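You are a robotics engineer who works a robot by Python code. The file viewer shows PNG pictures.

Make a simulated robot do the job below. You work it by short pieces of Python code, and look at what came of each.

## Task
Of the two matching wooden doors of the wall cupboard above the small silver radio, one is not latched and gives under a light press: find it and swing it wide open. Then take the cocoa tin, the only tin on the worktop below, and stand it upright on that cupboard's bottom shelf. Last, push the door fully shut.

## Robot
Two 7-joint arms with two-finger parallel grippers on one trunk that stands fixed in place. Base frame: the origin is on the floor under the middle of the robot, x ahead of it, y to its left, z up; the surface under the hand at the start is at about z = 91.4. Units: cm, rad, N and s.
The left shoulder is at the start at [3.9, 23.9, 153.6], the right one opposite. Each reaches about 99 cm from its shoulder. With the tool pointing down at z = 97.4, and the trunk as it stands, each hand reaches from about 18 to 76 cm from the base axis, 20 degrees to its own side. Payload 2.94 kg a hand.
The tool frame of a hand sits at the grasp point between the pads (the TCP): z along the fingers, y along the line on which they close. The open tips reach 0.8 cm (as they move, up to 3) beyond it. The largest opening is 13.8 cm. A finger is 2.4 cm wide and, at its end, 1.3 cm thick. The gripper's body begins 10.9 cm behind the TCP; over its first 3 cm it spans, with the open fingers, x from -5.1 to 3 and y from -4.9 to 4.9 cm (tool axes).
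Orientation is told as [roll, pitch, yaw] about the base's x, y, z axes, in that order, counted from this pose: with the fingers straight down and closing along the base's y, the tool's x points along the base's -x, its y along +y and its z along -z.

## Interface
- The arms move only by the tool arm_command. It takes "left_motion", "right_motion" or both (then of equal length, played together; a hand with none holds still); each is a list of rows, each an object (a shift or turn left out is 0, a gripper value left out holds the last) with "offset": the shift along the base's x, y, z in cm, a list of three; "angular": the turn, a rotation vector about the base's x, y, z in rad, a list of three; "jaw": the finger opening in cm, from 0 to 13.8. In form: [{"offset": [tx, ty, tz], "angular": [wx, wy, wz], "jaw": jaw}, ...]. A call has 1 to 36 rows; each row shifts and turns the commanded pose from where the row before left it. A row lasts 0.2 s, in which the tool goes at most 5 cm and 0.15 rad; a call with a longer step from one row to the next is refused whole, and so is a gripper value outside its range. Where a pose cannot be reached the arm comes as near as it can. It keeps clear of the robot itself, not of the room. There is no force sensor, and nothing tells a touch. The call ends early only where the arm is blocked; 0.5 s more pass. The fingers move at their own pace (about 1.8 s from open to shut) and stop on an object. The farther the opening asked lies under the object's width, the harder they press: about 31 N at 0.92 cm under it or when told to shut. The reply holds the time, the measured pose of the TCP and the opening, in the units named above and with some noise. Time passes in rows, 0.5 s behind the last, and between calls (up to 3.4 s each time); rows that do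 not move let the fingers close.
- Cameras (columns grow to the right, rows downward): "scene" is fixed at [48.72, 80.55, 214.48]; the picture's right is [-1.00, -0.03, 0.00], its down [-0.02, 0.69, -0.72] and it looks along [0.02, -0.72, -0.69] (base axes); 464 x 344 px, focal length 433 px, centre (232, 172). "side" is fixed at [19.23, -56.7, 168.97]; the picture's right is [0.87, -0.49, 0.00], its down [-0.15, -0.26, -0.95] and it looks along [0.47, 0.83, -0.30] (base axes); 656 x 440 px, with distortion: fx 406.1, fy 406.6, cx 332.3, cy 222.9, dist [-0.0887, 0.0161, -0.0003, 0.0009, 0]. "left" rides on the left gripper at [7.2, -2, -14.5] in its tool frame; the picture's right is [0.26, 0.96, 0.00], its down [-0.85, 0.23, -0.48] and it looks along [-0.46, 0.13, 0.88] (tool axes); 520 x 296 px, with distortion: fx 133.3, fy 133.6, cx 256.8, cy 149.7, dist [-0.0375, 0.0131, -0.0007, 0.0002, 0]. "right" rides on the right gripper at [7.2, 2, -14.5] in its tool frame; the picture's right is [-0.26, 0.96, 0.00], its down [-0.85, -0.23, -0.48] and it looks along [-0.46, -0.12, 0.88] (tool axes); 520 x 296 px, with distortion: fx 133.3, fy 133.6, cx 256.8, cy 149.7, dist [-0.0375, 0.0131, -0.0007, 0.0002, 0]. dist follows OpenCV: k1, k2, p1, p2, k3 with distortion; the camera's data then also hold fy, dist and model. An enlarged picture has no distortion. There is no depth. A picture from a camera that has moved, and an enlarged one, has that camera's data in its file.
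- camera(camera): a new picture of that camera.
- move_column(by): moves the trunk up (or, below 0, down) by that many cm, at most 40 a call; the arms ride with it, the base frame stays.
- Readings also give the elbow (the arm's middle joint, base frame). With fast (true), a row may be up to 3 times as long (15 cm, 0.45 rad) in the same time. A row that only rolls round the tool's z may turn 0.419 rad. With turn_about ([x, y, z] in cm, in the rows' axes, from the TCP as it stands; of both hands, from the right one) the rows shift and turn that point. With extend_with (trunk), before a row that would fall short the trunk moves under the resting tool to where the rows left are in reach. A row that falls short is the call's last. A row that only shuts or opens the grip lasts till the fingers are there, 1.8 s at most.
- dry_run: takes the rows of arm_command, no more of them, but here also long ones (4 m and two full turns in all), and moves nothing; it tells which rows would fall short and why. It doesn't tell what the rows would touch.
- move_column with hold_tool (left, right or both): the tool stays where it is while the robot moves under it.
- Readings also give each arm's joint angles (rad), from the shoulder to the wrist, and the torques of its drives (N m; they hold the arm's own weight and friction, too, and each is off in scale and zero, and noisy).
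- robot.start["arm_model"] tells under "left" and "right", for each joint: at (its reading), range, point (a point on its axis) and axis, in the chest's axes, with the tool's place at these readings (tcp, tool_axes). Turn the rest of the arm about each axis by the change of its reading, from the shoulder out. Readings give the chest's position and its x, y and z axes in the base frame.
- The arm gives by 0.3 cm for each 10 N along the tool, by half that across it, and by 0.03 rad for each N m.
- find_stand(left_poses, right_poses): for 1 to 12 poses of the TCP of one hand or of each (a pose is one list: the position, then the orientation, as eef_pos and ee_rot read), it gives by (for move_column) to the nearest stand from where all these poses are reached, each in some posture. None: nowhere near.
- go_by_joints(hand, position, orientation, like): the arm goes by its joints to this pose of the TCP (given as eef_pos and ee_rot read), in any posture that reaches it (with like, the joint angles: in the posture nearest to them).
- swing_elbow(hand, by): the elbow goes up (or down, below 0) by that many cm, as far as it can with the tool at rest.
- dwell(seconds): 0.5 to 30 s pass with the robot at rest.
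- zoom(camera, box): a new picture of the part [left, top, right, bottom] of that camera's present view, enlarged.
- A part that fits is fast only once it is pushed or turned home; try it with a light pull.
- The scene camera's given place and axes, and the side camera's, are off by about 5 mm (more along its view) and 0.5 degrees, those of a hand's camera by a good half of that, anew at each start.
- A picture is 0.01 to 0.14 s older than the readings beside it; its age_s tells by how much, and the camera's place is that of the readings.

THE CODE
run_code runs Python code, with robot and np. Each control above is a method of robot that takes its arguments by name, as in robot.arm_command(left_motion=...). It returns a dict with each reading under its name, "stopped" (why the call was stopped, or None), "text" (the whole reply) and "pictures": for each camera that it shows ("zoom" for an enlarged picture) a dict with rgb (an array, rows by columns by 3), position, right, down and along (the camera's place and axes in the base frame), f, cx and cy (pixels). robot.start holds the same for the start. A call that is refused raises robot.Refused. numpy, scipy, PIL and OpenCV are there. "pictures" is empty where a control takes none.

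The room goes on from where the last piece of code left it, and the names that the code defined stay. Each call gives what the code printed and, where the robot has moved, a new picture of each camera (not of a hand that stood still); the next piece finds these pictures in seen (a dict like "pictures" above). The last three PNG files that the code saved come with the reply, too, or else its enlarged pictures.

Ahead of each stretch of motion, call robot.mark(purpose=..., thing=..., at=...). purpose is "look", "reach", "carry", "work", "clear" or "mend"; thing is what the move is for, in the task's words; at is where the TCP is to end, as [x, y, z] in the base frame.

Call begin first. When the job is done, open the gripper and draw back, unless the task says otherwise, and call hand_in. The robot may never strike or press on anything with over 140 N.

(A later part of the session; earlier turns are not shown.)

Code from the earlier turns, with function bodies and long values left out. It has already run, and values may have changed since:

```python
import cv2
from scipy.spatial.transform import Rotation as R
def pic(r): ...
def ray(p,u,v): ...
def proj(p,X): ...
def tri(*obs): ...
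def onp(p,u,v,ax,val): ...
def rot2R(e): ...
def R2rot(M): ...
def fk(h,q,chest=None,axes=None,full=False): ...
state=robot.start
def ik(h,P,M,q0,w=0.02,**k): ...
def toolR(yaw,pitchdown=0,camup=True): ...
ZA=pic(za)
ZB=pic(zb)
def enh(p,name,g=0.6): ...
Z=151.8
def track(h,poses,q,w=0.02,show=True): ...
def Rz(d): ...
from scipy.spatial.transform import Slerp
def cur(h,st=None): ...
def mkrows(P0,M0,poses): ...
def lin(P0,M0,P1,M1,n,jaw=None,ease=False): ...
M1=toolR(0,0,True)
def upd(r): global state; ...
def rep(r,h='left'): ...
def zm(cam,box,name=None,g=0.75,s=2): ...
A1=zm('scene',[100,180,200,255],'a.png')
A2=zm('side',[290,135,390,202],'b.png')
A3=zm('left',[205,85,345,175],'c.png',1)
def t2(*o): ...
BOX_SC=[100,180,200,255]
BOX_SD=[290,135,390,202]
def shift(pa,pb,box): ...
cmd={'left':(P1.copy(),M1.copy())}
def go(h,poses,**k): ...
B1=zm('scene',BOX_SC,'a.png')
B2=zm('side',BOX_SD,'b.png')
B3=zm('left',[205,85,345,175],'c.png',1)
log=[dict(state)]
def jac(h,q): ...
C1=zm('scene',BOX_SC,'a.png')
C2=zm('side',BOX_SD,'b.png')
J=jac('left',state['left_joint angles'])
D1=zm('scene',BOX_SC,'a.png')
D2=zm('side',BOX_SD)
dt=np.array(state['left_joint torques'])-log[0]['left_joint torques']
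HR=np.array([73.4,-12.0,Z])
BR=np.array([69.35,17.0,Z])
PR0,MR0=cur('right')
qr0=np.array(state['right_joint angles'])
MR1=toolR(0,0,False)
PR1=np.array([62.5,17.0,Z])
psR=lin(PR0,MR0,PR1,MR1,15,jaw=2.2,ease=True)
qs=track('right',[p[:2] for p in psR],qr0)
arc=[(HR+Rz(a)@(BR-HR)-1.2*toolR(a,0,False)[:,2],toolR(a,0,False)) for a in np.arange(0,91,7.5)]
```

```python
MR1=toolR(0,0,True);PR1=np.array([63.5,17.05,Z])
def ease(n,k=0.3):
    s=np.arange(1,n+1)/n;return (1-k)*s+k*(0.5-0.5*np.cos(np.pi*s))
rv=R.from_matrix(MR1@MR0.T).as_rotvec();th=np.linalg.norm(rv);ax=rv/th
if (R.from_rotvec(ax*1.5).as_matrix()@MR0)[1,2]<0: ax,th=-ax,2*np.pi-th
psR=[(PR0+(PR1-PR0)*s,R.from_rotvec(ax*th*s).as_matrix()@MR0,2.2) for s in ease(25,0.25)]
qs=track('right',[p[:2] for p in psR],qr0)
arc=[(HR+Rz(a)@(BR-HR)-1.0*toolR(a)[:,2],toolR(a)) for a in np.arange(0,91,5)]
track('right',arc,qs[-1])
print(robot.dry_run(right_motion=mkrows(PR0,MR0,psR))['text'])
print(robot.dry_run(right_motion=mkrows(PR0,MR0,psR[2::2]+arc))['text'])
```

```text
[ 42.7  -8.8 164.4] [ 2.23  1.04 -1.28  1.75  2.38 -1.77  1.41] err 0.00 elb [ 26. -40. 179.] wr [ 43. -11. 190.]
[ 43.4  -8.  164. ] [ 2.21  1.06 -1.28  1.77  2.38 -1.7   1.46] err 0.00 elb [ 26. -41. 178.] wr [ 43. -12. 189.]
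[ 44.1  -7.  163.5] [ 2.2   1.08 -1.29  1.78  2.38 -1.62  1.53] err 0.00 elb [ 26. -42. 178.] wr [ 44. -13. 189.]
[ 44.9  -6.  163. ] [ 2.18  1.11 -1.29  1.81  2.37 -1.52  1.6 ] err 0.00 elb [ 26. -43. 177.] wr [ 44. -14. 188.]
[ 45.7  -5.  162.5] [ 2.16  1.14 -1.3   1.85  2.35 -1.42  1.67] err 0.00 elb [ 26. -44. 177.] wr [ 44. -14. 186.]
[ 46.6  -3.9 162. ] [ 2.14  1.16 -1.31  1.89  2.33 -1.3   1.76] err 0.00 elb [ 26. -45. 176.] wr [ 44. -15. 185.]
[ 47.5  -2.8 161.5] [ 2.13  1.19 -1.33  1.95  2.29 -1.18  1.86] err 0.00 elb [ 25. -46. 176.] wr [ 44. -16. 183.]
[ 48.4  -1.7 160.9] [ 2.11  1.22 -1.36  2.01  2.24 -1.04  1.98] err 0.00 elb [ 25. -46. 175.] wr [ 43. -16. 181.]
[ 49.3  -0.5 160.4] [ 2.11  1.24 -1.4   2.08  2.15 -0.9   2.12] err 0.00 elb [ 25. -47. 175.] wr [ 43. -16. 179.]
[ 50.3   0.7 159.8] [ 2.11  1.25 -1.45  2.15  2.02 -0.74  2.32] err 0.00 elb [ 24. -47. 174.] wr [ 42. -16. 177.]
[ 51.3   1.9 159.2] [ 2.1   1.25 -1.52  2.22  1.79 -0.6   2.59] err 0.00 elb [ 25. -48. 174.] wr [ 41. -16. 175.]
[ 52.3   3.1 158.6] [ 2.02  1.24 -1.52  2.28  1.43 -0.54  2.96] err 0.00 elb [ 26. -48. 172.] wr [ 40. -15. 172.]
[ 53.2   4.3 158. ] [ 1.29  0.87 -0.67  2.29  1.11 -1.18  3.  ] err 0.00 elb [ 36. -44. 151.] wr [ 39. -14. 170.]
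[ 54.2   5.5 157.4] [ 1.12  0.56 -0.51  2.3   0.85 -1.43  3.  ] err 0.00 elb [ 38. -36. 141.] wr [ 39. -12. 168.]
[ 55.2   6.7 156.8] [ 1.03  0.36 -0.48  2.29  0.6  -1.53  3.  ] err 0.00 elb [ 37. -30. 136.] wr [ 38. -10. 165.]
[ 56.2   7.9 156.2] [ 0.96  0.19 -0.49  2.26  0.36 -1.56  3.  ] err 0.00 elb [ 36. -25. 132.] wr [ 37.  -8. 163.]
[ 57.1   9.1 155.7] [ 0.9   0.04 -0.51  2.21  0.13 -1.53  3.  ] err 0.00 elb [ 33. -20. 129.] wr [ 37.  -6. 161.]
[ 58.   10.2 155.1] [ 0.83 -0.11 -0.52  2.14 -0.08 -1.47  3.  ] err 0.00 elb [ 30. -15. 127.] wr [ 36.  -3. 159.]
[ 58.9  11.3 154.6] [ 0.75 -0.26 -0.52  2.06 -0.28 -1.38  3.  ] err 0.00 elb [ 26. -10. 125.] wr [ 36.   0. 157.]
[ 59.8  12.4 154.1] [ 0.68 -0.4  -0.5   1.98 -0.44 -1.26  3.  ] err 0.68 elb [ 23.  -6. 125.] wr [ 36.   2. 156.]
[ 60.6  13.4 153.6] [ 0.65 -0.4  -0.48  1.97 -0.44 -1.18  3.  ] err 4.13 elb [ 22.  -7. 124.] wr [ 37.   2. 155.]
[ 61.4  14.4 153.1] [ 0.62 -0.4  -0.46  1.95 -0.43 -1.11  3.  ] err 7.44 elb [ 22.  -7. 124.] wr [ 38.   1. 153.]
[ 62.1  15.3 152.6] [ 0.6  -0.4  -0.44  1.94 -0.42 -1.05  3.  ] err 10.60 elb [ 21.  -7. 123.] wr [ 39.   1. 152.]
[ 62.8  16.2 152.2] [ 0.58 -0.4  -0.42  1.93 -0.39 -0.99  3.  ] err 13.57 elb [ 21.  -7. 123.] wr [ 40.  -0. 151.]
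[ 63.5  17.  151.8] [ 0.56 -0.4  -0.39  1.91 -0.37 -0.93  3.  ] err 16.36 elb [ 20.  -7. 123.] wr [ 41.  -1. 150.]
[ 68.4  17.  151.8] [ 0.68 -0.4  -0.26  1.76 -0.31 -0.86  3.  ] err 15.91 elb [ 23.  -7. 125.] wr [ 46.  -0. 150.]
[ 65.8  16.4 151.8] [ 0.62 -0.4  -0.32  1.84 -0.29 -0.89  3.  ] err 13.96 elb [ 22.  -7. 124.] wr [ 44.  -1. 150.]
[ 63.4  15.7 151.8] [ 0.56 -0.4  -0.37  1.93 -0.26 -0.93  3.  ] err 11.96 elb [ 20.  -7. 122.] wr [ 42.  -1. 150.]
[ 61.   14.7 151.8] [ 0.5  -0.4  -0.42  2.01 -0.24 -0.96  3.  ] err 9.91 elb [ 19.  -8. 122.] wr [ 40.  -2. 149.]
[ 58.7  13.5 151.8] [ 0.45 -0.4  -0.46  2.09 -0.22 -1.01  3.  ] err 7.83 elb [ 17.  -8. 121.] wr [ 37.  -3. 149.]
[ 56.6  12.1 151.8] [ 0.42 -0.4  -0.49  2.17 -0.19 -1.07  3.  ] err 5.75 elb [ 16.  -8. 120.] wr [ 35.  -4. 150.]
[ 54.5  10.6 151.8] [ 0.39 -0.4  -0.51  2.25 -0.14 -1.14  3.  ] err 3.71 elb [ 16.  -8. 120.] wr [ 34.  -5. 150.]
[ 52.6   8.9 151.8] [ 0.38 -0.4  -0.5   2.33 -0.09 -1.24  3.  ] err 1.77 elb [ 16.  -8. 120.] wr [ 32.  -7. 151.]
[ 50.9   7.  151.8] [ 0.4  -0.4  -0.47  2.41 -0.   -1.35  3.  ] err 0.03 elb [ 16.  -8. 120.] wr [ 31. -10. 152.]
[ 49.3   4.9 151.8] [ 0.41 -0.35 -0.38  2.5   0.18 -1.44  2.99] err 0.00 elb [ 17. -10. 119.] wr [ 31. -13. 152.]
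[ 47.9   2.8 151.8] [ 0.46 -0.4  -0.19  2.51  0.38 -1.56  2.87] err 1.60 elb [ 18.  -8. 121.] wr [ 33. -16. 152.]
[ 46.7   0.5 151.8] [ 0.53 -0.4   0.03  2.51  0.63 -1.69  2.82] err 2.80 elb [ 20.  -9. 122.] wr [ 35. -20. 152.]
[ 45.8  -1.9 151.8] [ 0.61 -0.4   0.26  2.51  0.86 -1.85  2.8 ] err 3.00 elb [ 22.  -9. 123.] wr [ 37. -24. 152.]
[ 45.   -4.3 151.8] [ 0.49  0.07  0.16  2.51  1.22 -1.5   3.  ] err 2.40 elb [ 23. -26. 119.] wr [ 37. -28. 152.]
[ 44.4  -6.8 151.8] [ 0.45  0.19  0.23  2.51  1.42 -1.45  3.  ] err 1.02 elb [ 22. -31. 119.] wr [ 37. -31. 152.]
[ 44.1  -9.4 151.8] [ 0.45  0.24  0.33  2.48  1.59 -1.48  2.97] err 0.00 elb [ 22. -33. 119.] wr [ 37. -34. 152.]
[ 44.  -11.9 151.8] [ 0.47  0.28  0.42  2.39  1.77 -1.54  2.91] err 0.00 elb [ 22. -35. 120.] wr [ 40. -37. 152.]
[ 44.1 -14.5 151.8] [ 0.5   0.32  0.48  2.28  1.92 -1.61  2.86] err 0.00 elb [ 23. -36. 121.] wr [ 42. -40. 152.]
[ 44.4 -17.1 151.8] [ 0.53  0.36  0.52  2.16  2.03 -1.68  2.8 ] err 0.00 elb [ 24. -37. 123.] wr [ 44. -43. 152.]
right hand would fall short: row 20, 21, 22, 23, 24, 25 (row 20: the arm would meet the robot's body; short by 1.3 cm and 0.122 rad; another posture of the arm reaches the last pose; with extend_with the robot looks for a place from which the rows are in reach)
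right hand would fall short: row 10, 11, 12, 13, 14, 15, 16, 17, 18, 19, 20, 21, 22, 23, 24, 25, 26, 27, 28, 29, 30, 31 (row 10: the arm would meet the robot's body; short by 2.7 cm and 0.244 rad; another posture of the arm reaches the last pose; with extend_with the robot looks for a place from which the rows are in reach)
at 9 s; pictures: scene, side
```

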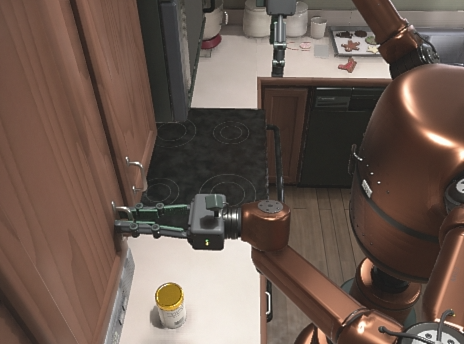

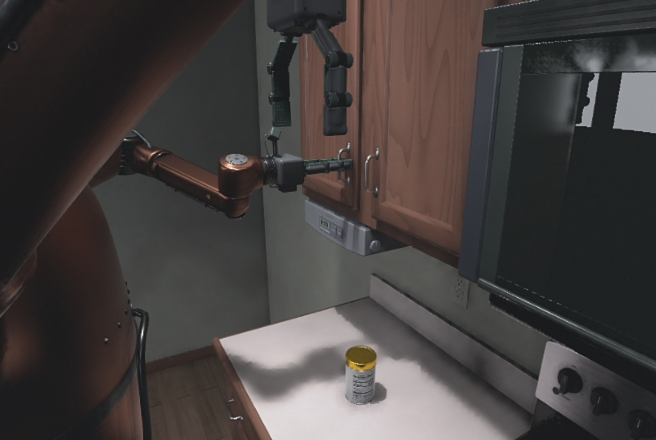

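```python
def pr(s,sg):
    return R.from_euler('y',-90*s,degrees=True).as_matrix()@MR0@R.from_euler('z',sg*180*s,degrees=True).as_matrix()
qt,e=ik('right',PR1,MR1,np.array([2.0,0.3,-1.85,1.8,0.45,-1.6,-0.9]));print(qt,e)
def resample(poses,maxang=0.14,maxd=4,k=0.25):
    d=[0]
    for a,b in zip(poses[:-1],poses[1:]):
        d.append(d[-1]+max(np.linalg.norm(np.array(a[0])-b[0])/maxd,np.linalg.norm(R.from_matrix(b[1]@a[1].T).as_rotvec())/maxang,1e-6))
    d=np.array(d);n=int(np.ceil(d[-1]*(1+k*0.571)));t=np.minimum(ease(n,k)*d[-1],d[-1])
    Ps=np.array([p[0] for p in poses],float);sl=Slerp(d,R.from_matrix([p[1] for p in poses]))
    return [(np.array([np.interp(x,d,Ps[:,i]) for i in range(3)]),sl(x).as_matrix()) for x in t]
for sg in [1,-1]:
    pp=[(PR0+(PR1-PR0)*s,pr(s,sg)) for s in np.linspace(0,1,60)];pp[-1]=(PR1,MR1)
    psR=[p+(2.2,) for p in resample(pp,0.148,k=0.15)]
    qs=track('right',[p[:2] for p in psR],qr0,show=False);print(sg,len(psR),qs[-1].round(2))
    if qs[-1][6]<0: break
track('right',arc,qs[-1])
print(robot.dry_run(right_motion=mkrows(PR0,MR0,psR))['text'])
print(robot.dry_run(right_motion=mkrows(PR0,MR0,psR[::-1][::2][::-1]+arc))['text'])
```

```text
[ 2.02183394  0.26047198 -1.86585471  1.76317516  0.44347287 -1.65175623
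 -0.90506354] 1.518306079978048e-06
1 26 [ 1.36  0.12 -0.9   1.72  2.86  1.72  1.14]
-1 26 [ 2.26  0.2  -2.08  1.79  0.64 -1.5  -0.67]
[ 68.4  17.  151.8] [ 2.22  0.19 -2.13  1.65  0.6  -1.39 -0.71] err 0.00 elb [ 34. -11. 172.] wr [ 43.  17. 152.]
[ 65.8  16.4 151.8] [ 2.24  0.26 -2.13  1.79  0.51 -1.4  -0.65] err 0.00 elb [ 34. -13. 173.] wr [ 40.  14. 152.]
[ 63.4  15.7 151.8] [ 2.25  0.32 -2.14  1.91  0.41 -1.39 -0.61] err 0.00 elb [ 34. -16. 175.] wr [ 38.  11. 152.]
[ 61.   14.7 151.8] [ 2.26  0.39 -2.16  2.02  0.29 -1.39 -0.57] err 0.00 elb [ 34. -18. 176.] wr [ 36.   8. 152.]
[ 58.7  13.5 151.8] [ 2.27  0.46 -2.19  2.12  0.17 -1.37 -0.55] err 0.00 elb [ 33. -21. 177.] wr [ 35.   5. 152.]
[ 56.6  12.1 151.8] [ 2.27  0.54 -2.23  2.2   0.03 -1.35 -0.52] err 0.00 elb [ 33. -23. 177.] wr [ 33.   1. 152.]
[ 54.5  10.6 151.8] [ 2.26  0.62 -2.27  2.27 -0.11 -1.32 -0.51] err 0.00 elb [ 33. -27. 177.] wr [ 32.  -2. 152.]
[ 52.6   8.9 151.8] [ 2.25  0.71 -2.31  2.33 -0.27 -1.27 -0.49] err 0.00 elb [ 32. -30. 177.] wr [ 32.  -6. 152.]
[ 50.9   7.  151.8] [ 2.24  0.81 -2.36  2.36 -0.44 -1.19 -0.47] err 0.00 elb [ 31. -34. 177.] wr [ 31. -10. 152.]
[ 49.3   4.9 151.8] [ 2.23  0.92 -2.41  2.38 -0.63 -1.1  -0.43] err 0.00 elb [ 30. -38. 177.] wr [ 31. -13. 152.]
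[ 47.9   2.8 151.8] [ 2.23  1.04 -2.44  2.37 -0.82 -0.98 -0.35] err 0.00 elb [ 28. -42. 176.] wr [ 31. -17. 152.]
[ 46.7   0.5 151.8] [ 2.23  1.15 -2.46  2.34 -1.05 -0.85 -0.22] err 0.00 elb [ 26. -45. 175.] wr [ 32. -21. 152.]
[ 45.8  -1.9 151.8] [ 2.26  1.25 -2.5   2.3  -1.32 -0.76  0.  ] err 0.00 elb [ 23. -48. 175.] wr [ 33. -24. 152.]
[ 45.   -4.3 151.8] [ 2.33  1.3  -2.57  2.24 -1.59 -0.76  0.26] err 0.00 elb [ 21. -49. 176.] wr [ 34. -28. 152.]
[ 44.4  -6.8 151.8] [ 2.35  1.37 -2.57  2.19 -1.86 -0.76  0.51] err 0.00 elb [ 19. -51. 175.] wr [ 36. -31. 152.]
[ 44.1  -9.4 151.8] [ 2.36  1.42 -2.57  2.13 -2.09 -0.82  0.71] err 0.00 elb [ 18. -52. 174.] wr [ 37. -34. 152.]
[ 44.  -11.9 151.8] [ 2.35  1.45 -2.57  2.05 -2.25 -0.92  0.86] err 0.00 elb [ 17. -53. 174.] wr [ 40. -37. 152.]
[ 44.1 -14.5 151.8] [ 2.33  1.45 -2.57  1.96 -2.36 -1.06  0.96] err 0.00 elb [ 17. -53. 173.] wr [ 42. -40. 152.]
[ 44.4 -17.1 151.8] [ 2.29  1.43 -2.56  1.85 -2.43 -1.21  1.02] err 0.00 elb [ 18. -53. 173.] wr [ 44. -43. 152.]
every row is in reach
every row is in reach
at 9 s; pictures: scene, side
```

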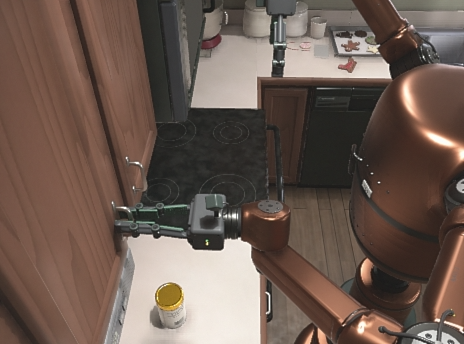

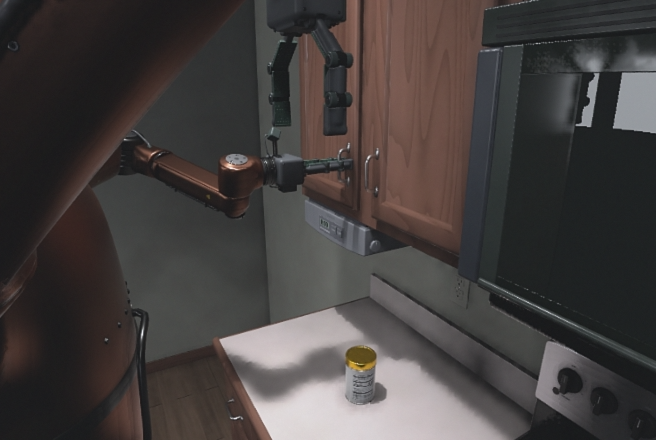

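```python
from scipy.interpolate import CubicSpline, PchipInterpolator
def go2(pl,prr,**k):
    rl=mkrows(*cmd['left'],pl);rr=mkrows(*cmd['right'],prr)
    n=max(len(rl),len(rr));zero={'offset':[0,0,0]}
    rl+= [zero]*(n-len(rl));rr+=[zero]*(n-len(rr))
    r=upd(robot.arm_command(left_motion=rl,right_motion=rr,**k))
    cmd['left']=(np.array(pl[-1][0],float),pl[-1][1]);cmd['right']=(np.array(prr[-1][0],float),prr[-1][1])
    rep(r,'left');rep(r,'right')
    if r['stopped']: print(r['text'])
    return r
def spl(keys,n):
    # keys: (t, x,y,z, yaw,pitch)
    K=np.array(keys,float);f=PchipInterpolator(K[:,0],K[:,1:])
    return [(v[:3],toolR(v[3],v[4])) for v in f(np.linspace(K[0,0],K[-1,0],n+1)[1:])]
cmd['right']=(PR0,MR0)
pl=spl([(0,70.1,29.05,Z,0,0),(4,64,29.05,Z,0,0),(9,59.5,31,143,-2,5),(16,58,33,129,-5,12)],16)
track('left',pl[::3],np.array(state['left_joint angles']))
d=robot.dry_run(left_motion=mkrows(*cmd['left'],pl)+[{'offset':[0,0,0]}]*(len(psR)-len(pl)),right_motion=mkrows(PR0,MR0,psR))['text'];print(d)
if 'every row' in d:
    robot.mark(purpose='reach',thing='right cupboard door',at=PR1.tolist())
    r=go2(pl,psR)
    E1=zm('scene',[110,140,210,215],'a.png');E2=zm('side',[310,135,410,202],'b.png');E3=zm('right',[175,85,315,175],'c.png',1)
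```

```text
[ 68.3  29.  151.8] [ 1.2   1.42 -1.38  2.15 -0.23 -1.02 -1.24] err 0.00 elb [ 22.  57. 155.] wr [ 43.  29. 152.]
[ 64.   29.  151.8] [ 1.17  1.49 -1.38  2.29 -0.25 -1.08 -1.23] err 0.00 elb [ 19.  58. 156.] wr [ 38.  29. 152.]
[ 60.8  30.1 147.4] [ 1.08  1.56 -1.41  2.35 -0.34 -1.07 -1.16] err 0.00 elb [ 17.  60. 156.] wr [ 35.  31. 149.]
[ 59.2  31.3 141.1] [ 0.97  1.58 -1.46  2.33 -0.48 -1.02 -1.08] err 0.00 elb [ 15.  60. 155.] wr [ 34.  32. 144.]
[ 58.3  32.2 135.2] [ 0.89  1.56 -1.5   2.27 -0.59 -0.97 -1.  ] err 0.00 elb [ 15.  60. 153.] wr [ 33.  34. 139.]
[ 58.  33. 129.] [ 0.82  1.51 -1.53  2.18 -0.7  -0.92 -0.93] err 0.00 elb [ 15.  60. 151.] wr [ 33.  35. 134.]
every row is in reach
t 15.3 stopped None pos [58.0, 33.0, 129.11] rot [-0.003, 1.358, 3.055] open 2.18 
 q [0.817, 1.522, -1.532, 2.192, -0.686, -0.923, -0.934] tau [17.73, 20.06, 7.97, 4.64, -0.7, -0.63, 0.16] elb [15.11, 60.09, 150.68] chest [0.1, -0.03, 150.39]
t 15.3 stopped None pos [63.56, 16.99, 151.61] rot [2.294, 1.57, -0.847] open 2.25 
 q [2.244, 0.208, -2.063, 1.803, 0.621, -1.527, -0.688] tau [18.4, 13.32, 7.11, -7.29, -0.68, -0.98, -0.02] elb [33.89, -11.47, 172.85] chest [0.1, -0.03, 150.39]
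at 15 s; pictures: scene, right, left, side, a.png, b.png, c.png
```

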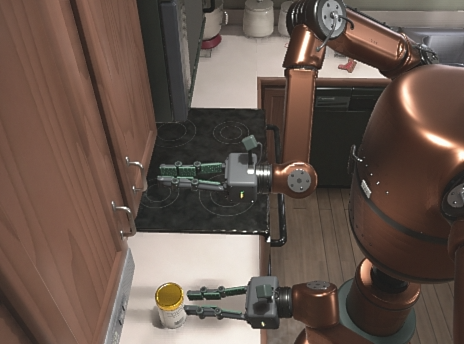

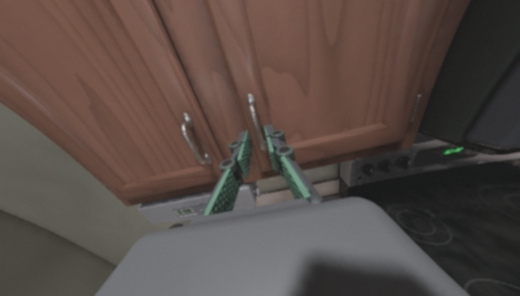

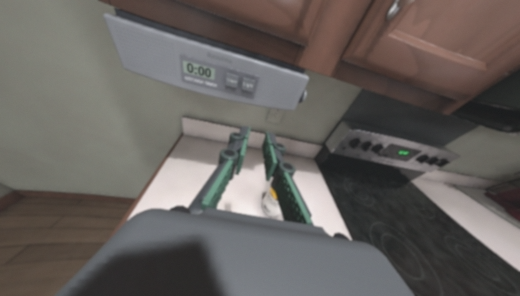

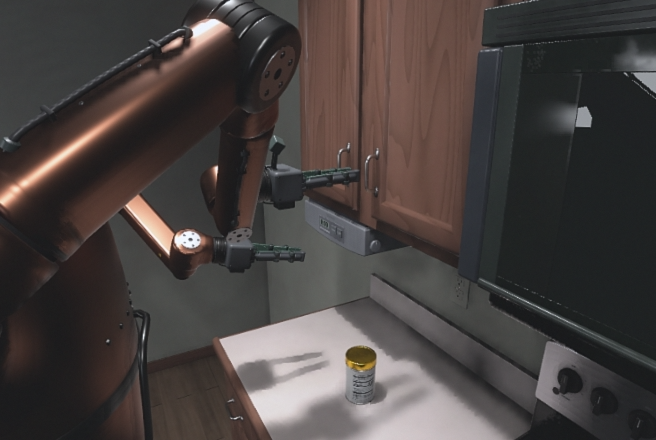

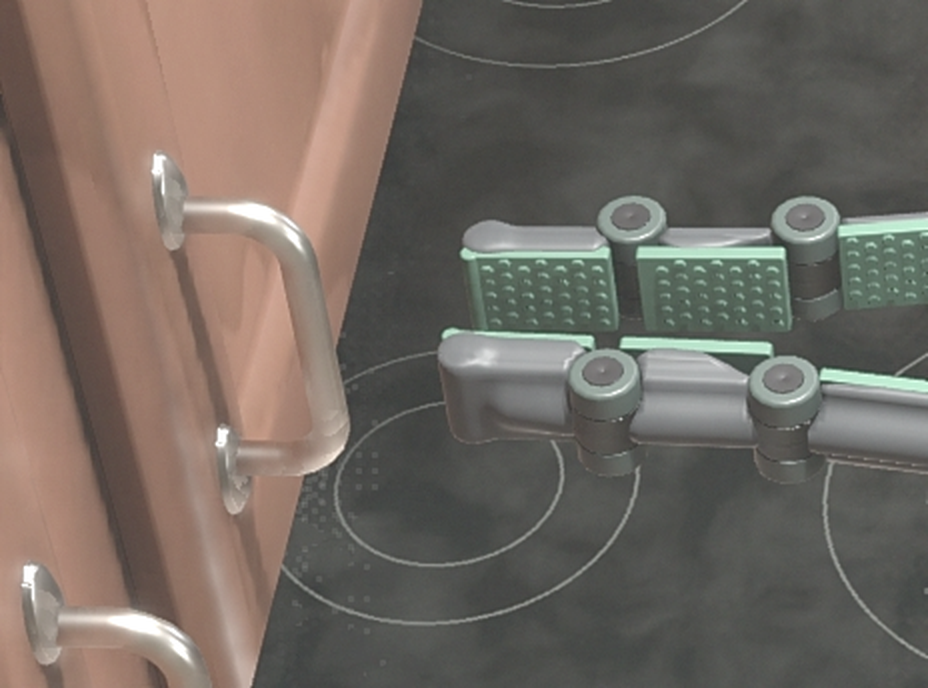

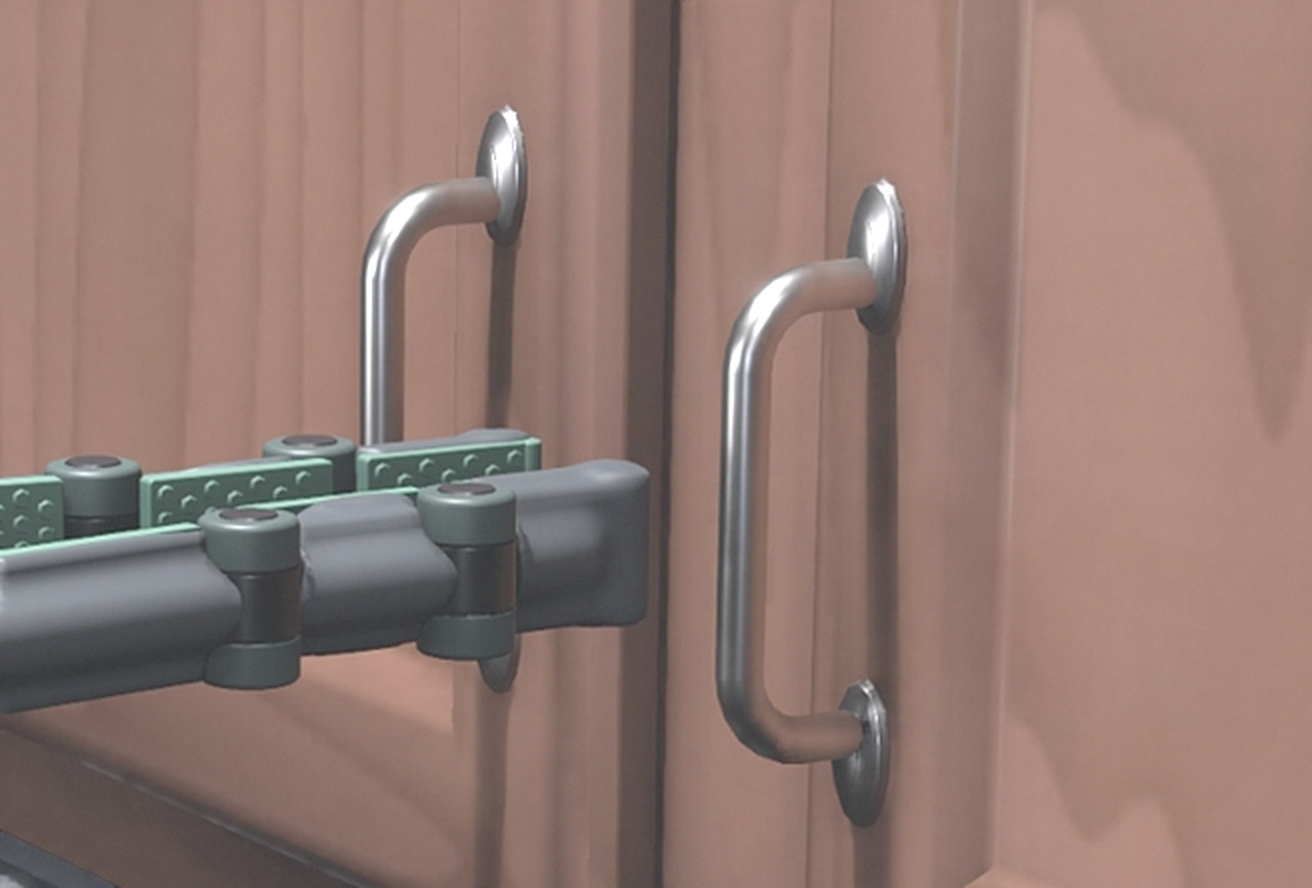

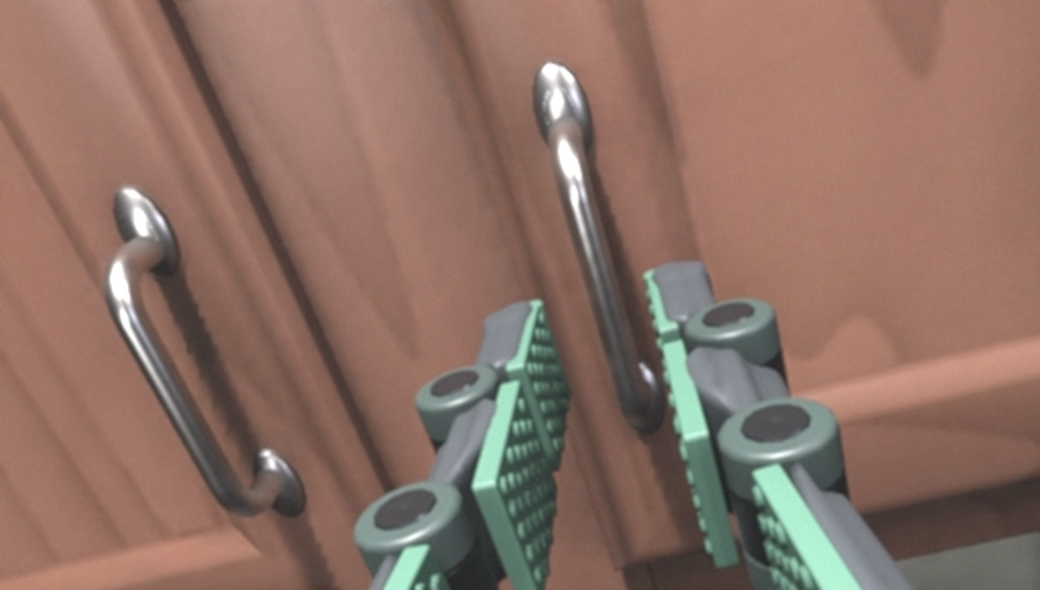

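```python
k1=t2((E1,602,371),(E2,310,441));k2=t2((E1,631,216),(E2,466,489));ro=t2((E1,159,153),(E2,883,179));rb=t2((E1,236,513),(E2,864,826))
print(k1,k2,ro,rb)
yh=state['right_eef_pos'][1]+(ro[0][1]+rb[0][1])/2-(k1[0][1]+k2[0][1])/2
print('handle y',yh, 'hand cam',onp(E3,553/2,63/2,0,72.1),onp(E3,537/2,301/2,2,152.9),onp(E3,648/2,272/2,2,152.9))
E4=zm('right',[385,75,465,155],'c.png',0.8)
yh=float(np.clip(yh,16.8,17.2))
log.append(dict(state))
robot.mark(purpose='work',thing='right cupboard door: light press',at=[69.9,yh,Z])
r=go('right',[([x,yh,Z],MR1) for x in [65,66.8,68,68.7,69.2,69.6,69.9]])
F1=zm('scene',[110,140,210,215],'a.png');F2=zm('side',[310,135,410,202],'b.png')
print('R',shift(E1,F1,[68,68,115,105]),shift(E2,F2,[400,80,465,165]),'L',shift(E1,F1,[5,275,60,335]),shift(E2,F2,[210,45,275,125]))
```

```text
(array([ 62.33,  19.81, 153.41]), [0.4, 0.4]) (array([ 62.32,  14.79, 153.38]), [0.42, 0.42]) (array([ 71.93,  17.18, 157.31]), [0.5, 0.5]) (array([ 72.04,  17.35, 146.04]), [0.53, 0.53])
handle y 16.955 hand cam [ 72.1   16.57 156.88] [ 66.53  17.84 152.9 ] [ 66.55  15.4  152.9 ]
t 17.1 stopped None pos [69.49, 16.88, 151.54] rot [1.007, 1.569, -2.135] open 2.25 
 q [2.192, 0.197, -2.117, 1.621, 0.585, -1.381, -0.735] tau [21.34, 14.5, 6.57, -10.14, -0.92, -0.72, -0.04] elb [34.6, -11.79, 170.7] chest [-0.11, 0.03, 150.43]
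R (-0.25, 0.01, 0.94) (0.29, -0.2, 0.98) L (0.01, 0.0, 1.0) (-0.01, 0.01, 1.0)
at 17 s; pictures: scene, right, side, c.png, a.png, b.png
```

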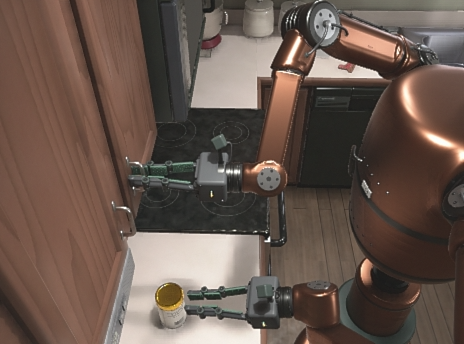

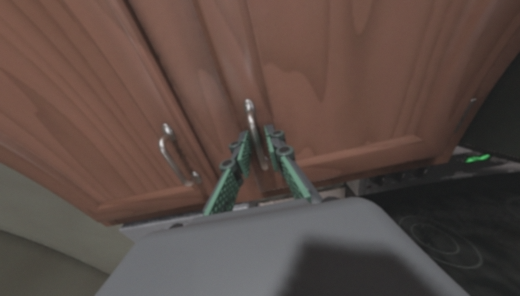

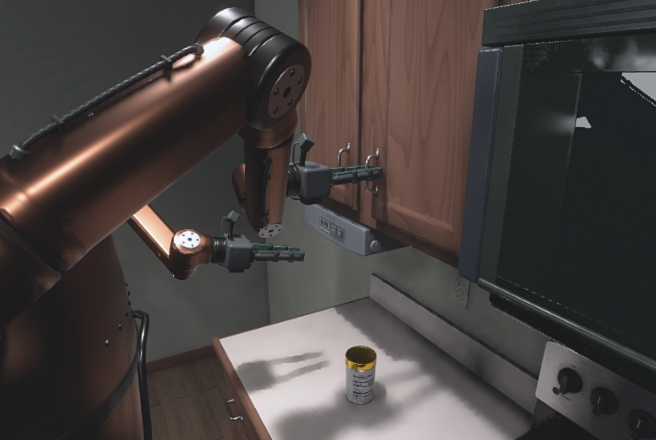

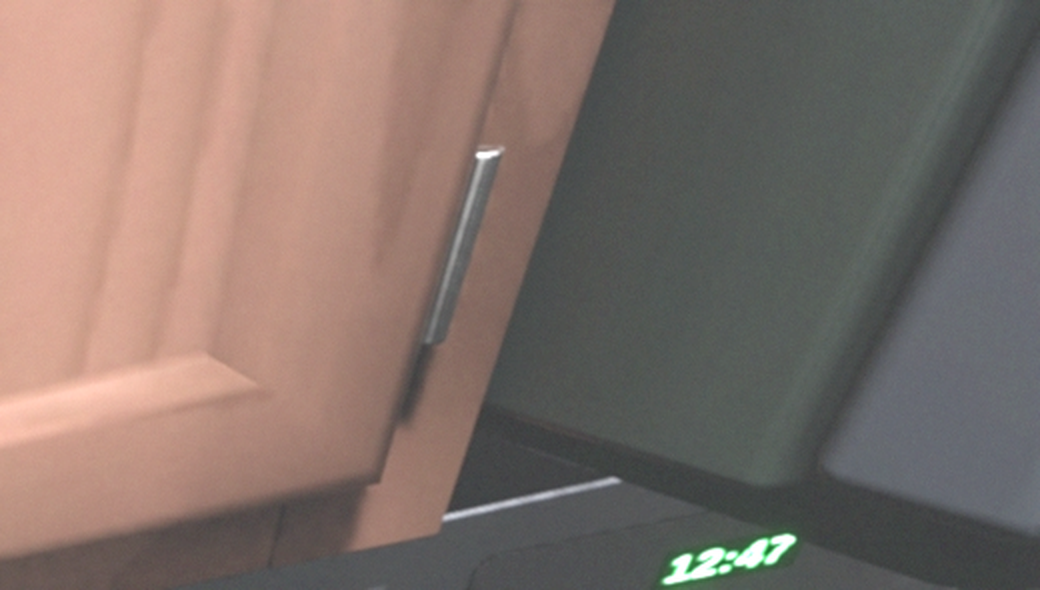

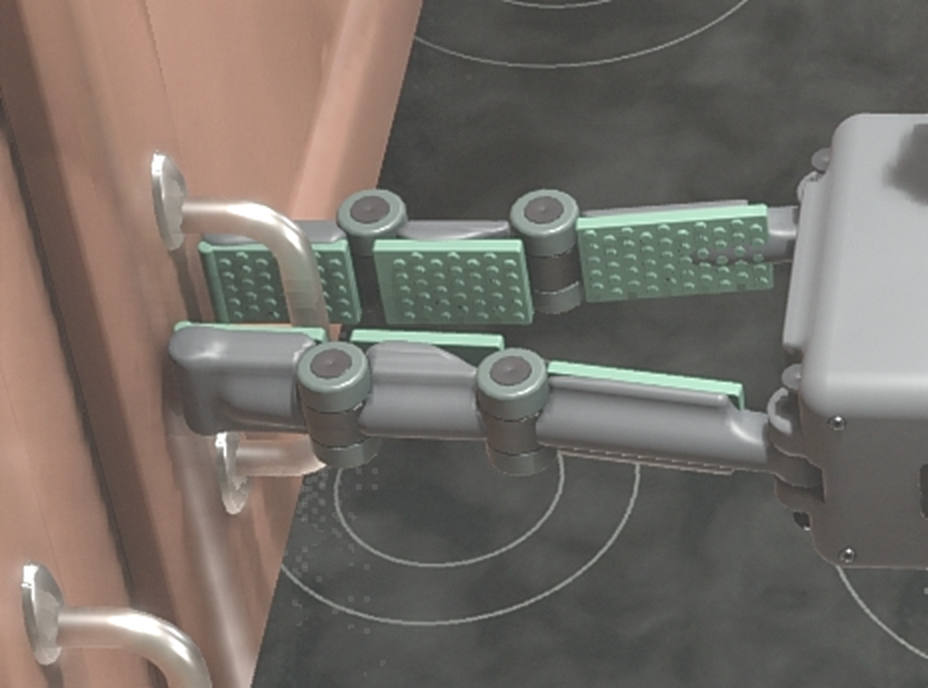

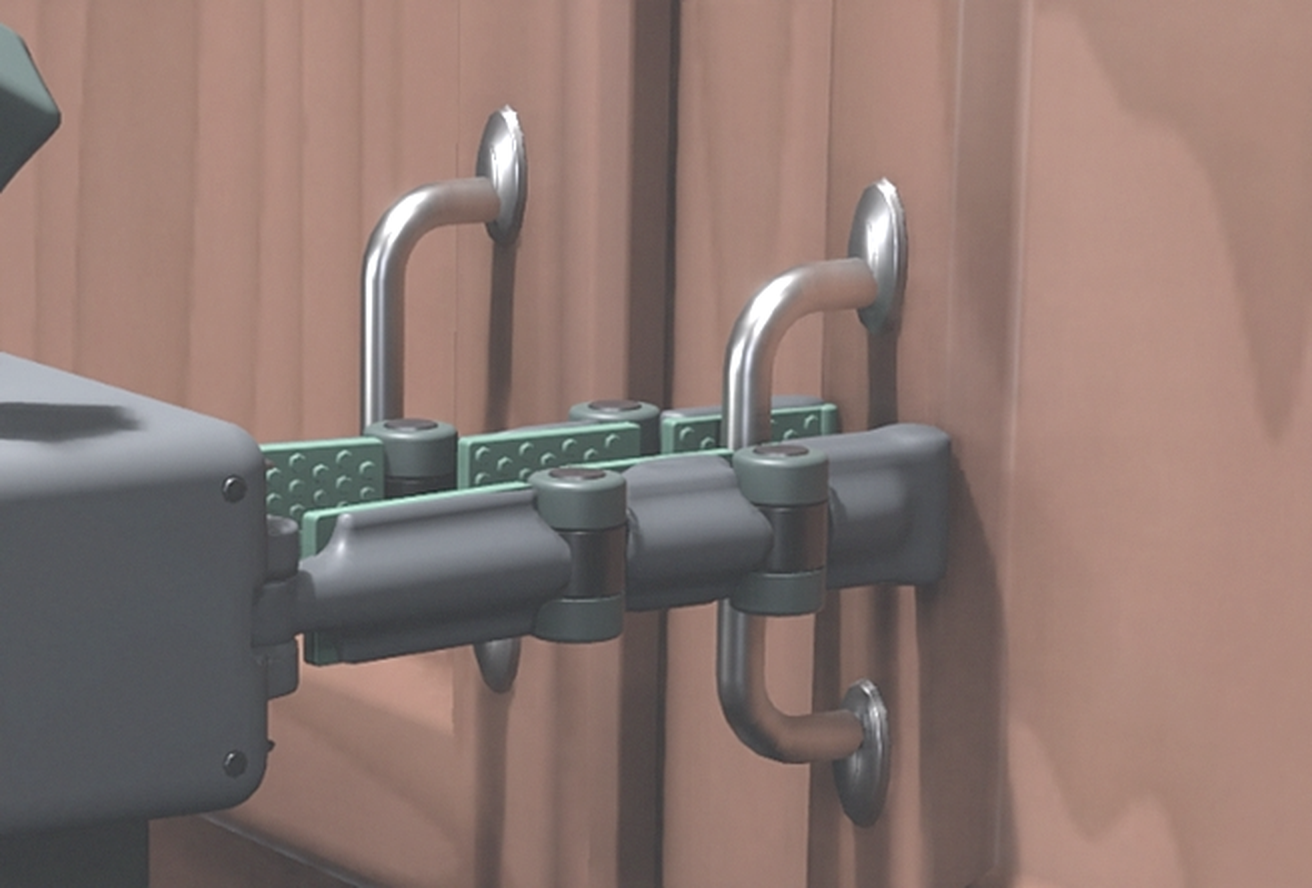

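```python
def eccshift(pa,pb,box):
    l,t,r_,b=box
    g=lambda p:cv2.GaussianBlur(cv2.cvtColor(p['rgb'],cv2.COLOR_RGB2GRAY).astype('float32'),(0,0),1.2)
    a,bb=g(pa),g(pb);gx=np.gradient((a+bb)/2,axis=1)
    s=np.s_[t:b,l:r_];A=np.stack([-gx[s].ravel(),a[s].ravel(),np.ones(a[s].size)],1)
    return round(float(np.linalg.lstsq(A,bb[s].ravel(),rcond=None)[0][0]),3)
print('right press: door bottom edge (scene)',eccshift(E1,F1,[185,5,215,60]),eccshift(E1,F1,[122,270,150,335]),'rosette',eccshift(E1,F1,[70,72,100,100]),'handle top',eccshift(E1,F1,[128,96,150,108]),'left rosette',eccshift(E1,F1,[5,275,40,335]))
print('side: rosette',eccshift(E2,F2,[418,85,460,125]),'bar',eccshift(E2,F2,[352,160,392,195]),eccshift(E2,F2,[350,320,392,350]),'left bar',eccshift(E2,F2,[175,125,210,190]),'panel',eccshift(E2,F2,[470,5,525,150]))
print('left press: rosette',eccshift(A1,D1,[50,95,85,125]),'side',eccshift(A2,D2,[365,48,400,85]),eccshift(A2,D2,[305,115,345,140]),'right bar',eccshift(A2,D2,[485,170,525,330]))
J=jac('right',state['right_joint angles']);dt=np.array(state['right_joint torques'])-log[-1]['right_joint torques']
print(J.round(2),dt)
```

```text
right press: door bottom edge (scene) -0.059 -0.525 rosette -0.286 handle top -0.607 left rosette -0.014
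side: rosette 0.267 bar 0.375 0.564 left bar -0.079 panel 0.278
left press: rosette 0.005 side -0.038 -0.036 right bar -0.028
[[-0.11  0.2   0.65]
 [ 0.32 -0.5   0.4 ]
 [-0.22  0.36  0.15]
 [-0.27  0.06 -0.39]
 [ 0.06 -0.2  -0.16]
 [ 0.    0.17 -0.19]
 [ 0.    0.    0.  ]] [ 2.94  1.18 -0.54 -2.85 -0.24  0.26 -0.02]
at 17 s; pictures: none, as the robot has not moved
```

```python
F4=zm('right',[420,70,500,150],'c.png',0.8)
for x in [73,73.5,74]: print(x,onp(E4,244,76,0,x),onp(E4,217,171,0,x),'frame corner',onp(E4,220,267,0,x),'door corner',onp(E4,189,242,0,x))
print('microwave',onp(E4,380,243,1,-15),onp(E4,412,232,1,-15))
robot.mark(purpose='reach',thing='right door handle',at=[68.5,yh,Z])
r=go('right',[([69.2,yh,Z],MR1),([68.6,yh,Z],MR1,1.6),([68.5,yh,Z],MR1,0),([68.5,yh,Z],MR1,0),([68.5,yh,Z],MR1,0)])
log.append(dict(state))
G1=zm('scene',[110,140,210,215])
print('after grip',shift(E1,G1,[68,68,115,105]))
robot.mark(purpose='work',thing='right cupboard door: ease open',at=[67.9,yh,Z])
def door(a,dx=0,H=None):
    H=HR if H is None else H
    G=np.array([68.5+dx,yh,Z]);return (H+Rz(a)@(G-H),toolR(a))
r=go('right',[door(0.6),door(1.2)])
G2=zm('scene',[110,140,210,215],'a.png');G3=zm('side',[310,135,410,202],'b.png')
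print('R',shift(E1,G2,[68,68,115,105]),shift(E2,G3,[400,80,465,165]))
```

```text
73 [ 73.   -11.27 149.16] [ 73.   -11.34 144.5 ] frame corner [ 73.   -13.07 138.36] door corner [ 73.   -10.99 140.51]
73.5 [ 73.5  -11.81 148.96] [ 73.5  -11.89 144.21] frame corner [ 73.5  -13.66 137.93] door corner [ 73.5  -11.53 140.13]
74 [ 74.   -12.36 148.75] [ 74.   -12.44 143.91] frame corner [ 74.   -14.24 137.51] door corner [ 74.   -12.07 139.75]
microwave [ 68.95 -15.   141.28] [ 68.22 -15.   142.17]
t 19.2 stopped None pos [68.72, 16.97, 151.81] rot [0.891, 1.568, -2.252] open 0.75 
 q [2.203, 0.204, -2.107, 1.655, 0.588, -1.403, -0.731] tau [19.68, 13.83, 6.11, -7.57, -0.24, -1.19, 0.01] elb [34.69, -11.64, 171.27] chest [0.19, 0.01, 150.33]
after grip (0.09, -0.03, 0.98)
t 20.0 stopped None pos [68.21, 16.88, 151.76] rot [0.623, 1.57, -2.496] open 0.75 
 q [2.206, 0.22, -2.107, 1.684, 0.567, -1.403, -0.719] tau [19.85, 13.58, 6.14, -6.27, -0.14, -1.21, 0.01] elb [34.74, -12.41, 171.45] chest [0.24, 0.04, 150.33]
R (10.11, -0.23, 0.96) (-10.62, 0.8, 0.98)
at 20 s; pictures: scene, right, side, c.png, a.png, b.png
```

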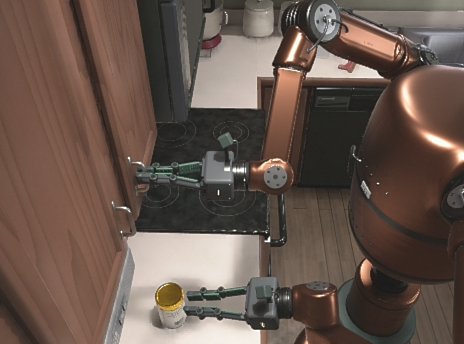

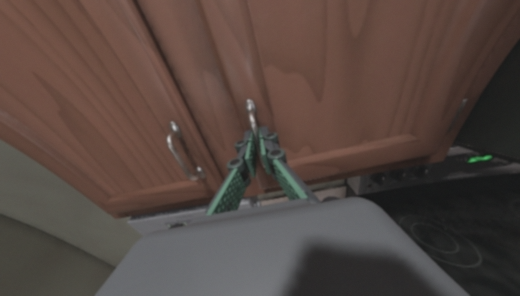

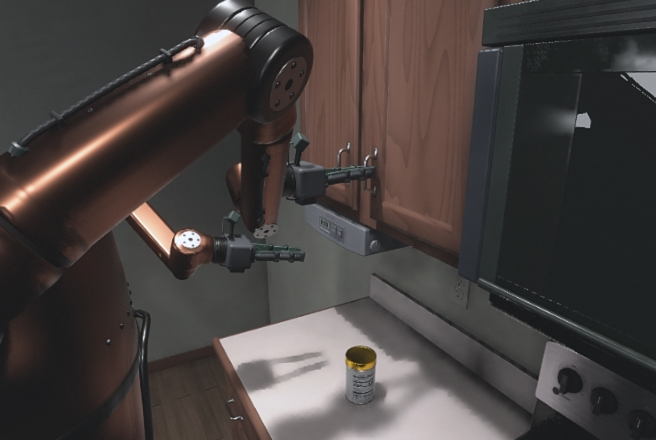

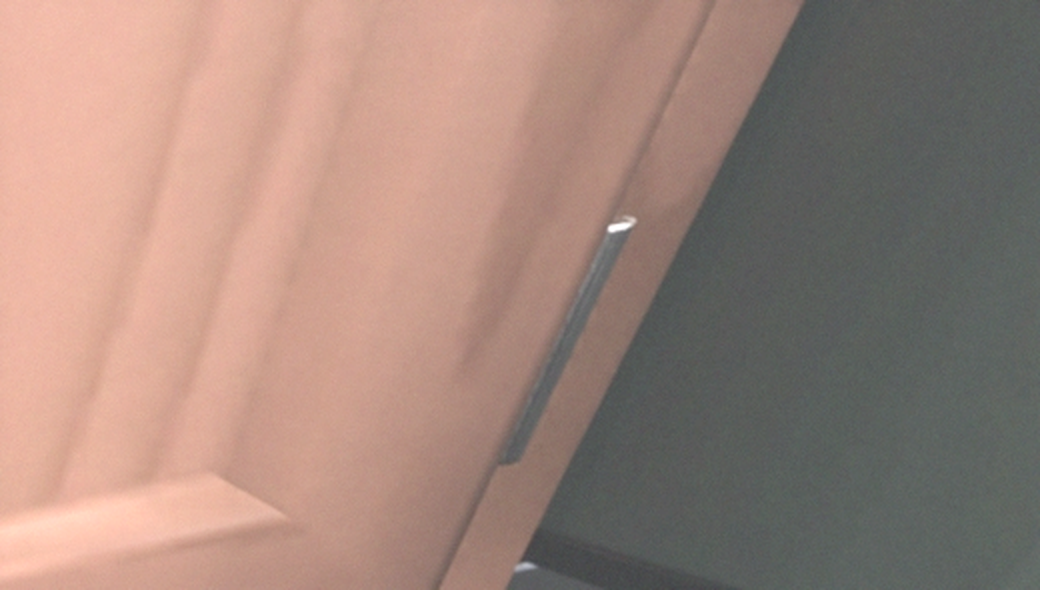

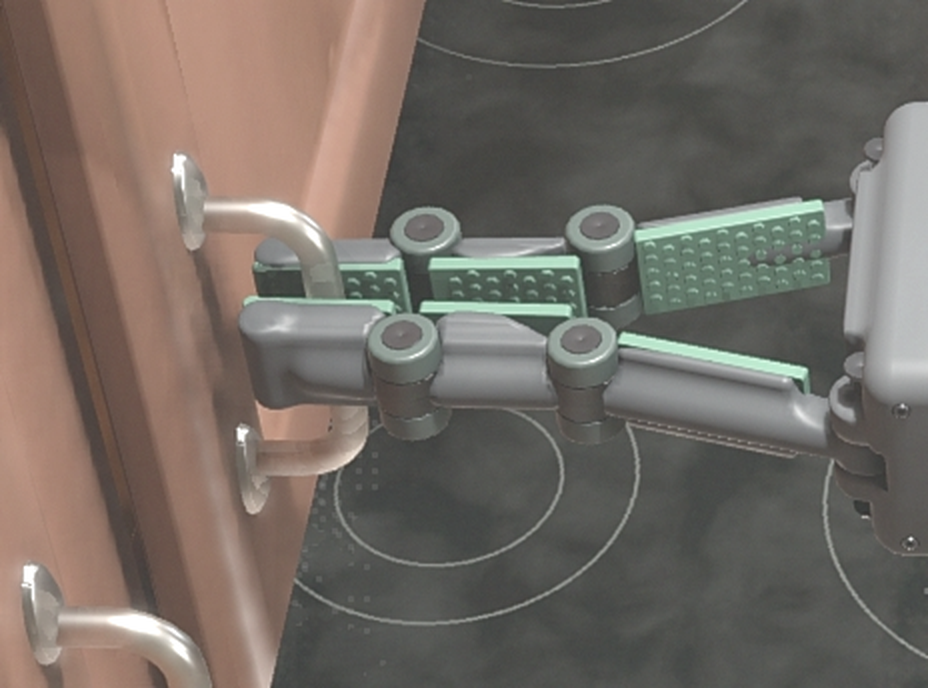

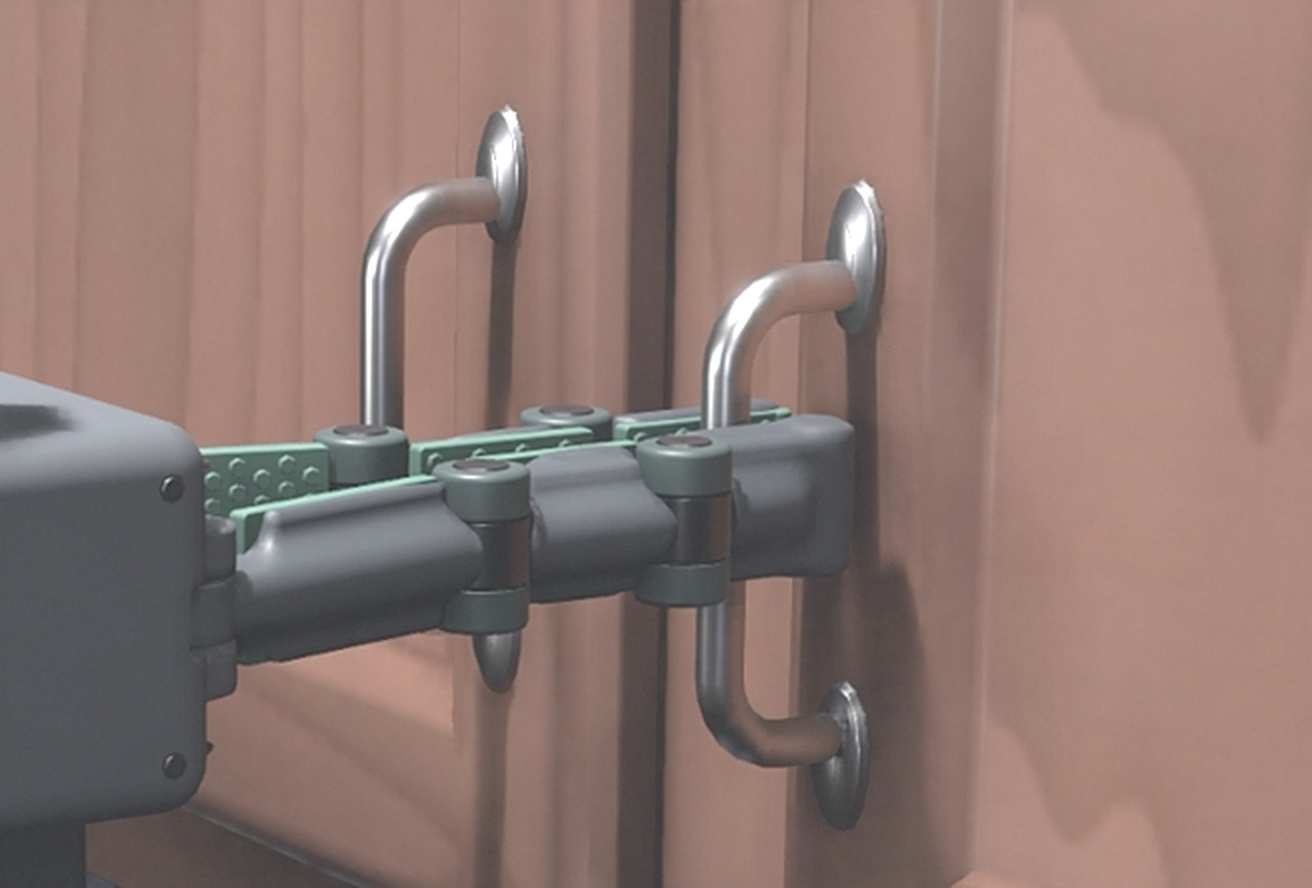

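```python
HR=np.array([73.5,-11.8,Z])
print(tri((E4,244,76),(F4,311,112)),tri((E4,217,171),(F4,254,231)))
robot.mark(purpose='work',thing='right cupboard door: swing wide open',at=door(90)[0].tolist())
r=go('right',[door(a) for a in [3,7,12,17,22,27,32,36.5,40]])
def dev():
    P,M=cur('right');Pc,Mc=cmd['right'];Pf,Mf=fk('right',state['right_joint angles'])
    print('dev in tool axes',(Mc.T@(P-Pc)).round(2),'fk',(Mc.T@(Pf-Pc)).round(2),'rot',R.from_matrix(M@Mc.T).as_rotvec().round(3))
dev();log.append(dict(state))
H1=zm('right',[175,85,315,175],'c.png',1)
```

```text
(array([ 73.61, -11.94, 148.92]), [0.01, 0.01]) (array([ 73.76, -12.17, 144.03]), [0.02, 0.02])
t 22.3 stopped None pos [51.18, 6.8, 151.69] rot [-2.964, 1.566, 0.878] open 0.75 
 q [2.124, 0.876, -2.246, 2.365, -0.445, -1.162, -0.595] tau [15.99, 4.86, 6.39, -3.47, 1.11, -1.17, 0.02] elb [32.73, -36.63, 173.85] chest [0.04, 0.13, 150.64]
dev in tool axes [-0.11  0.16 -0.14] fk [ 0.06  0.07 -0.08] rot [ 0.004 -0.003  0.002]
at 22 s; pictures: scene, right, side, c.png
```

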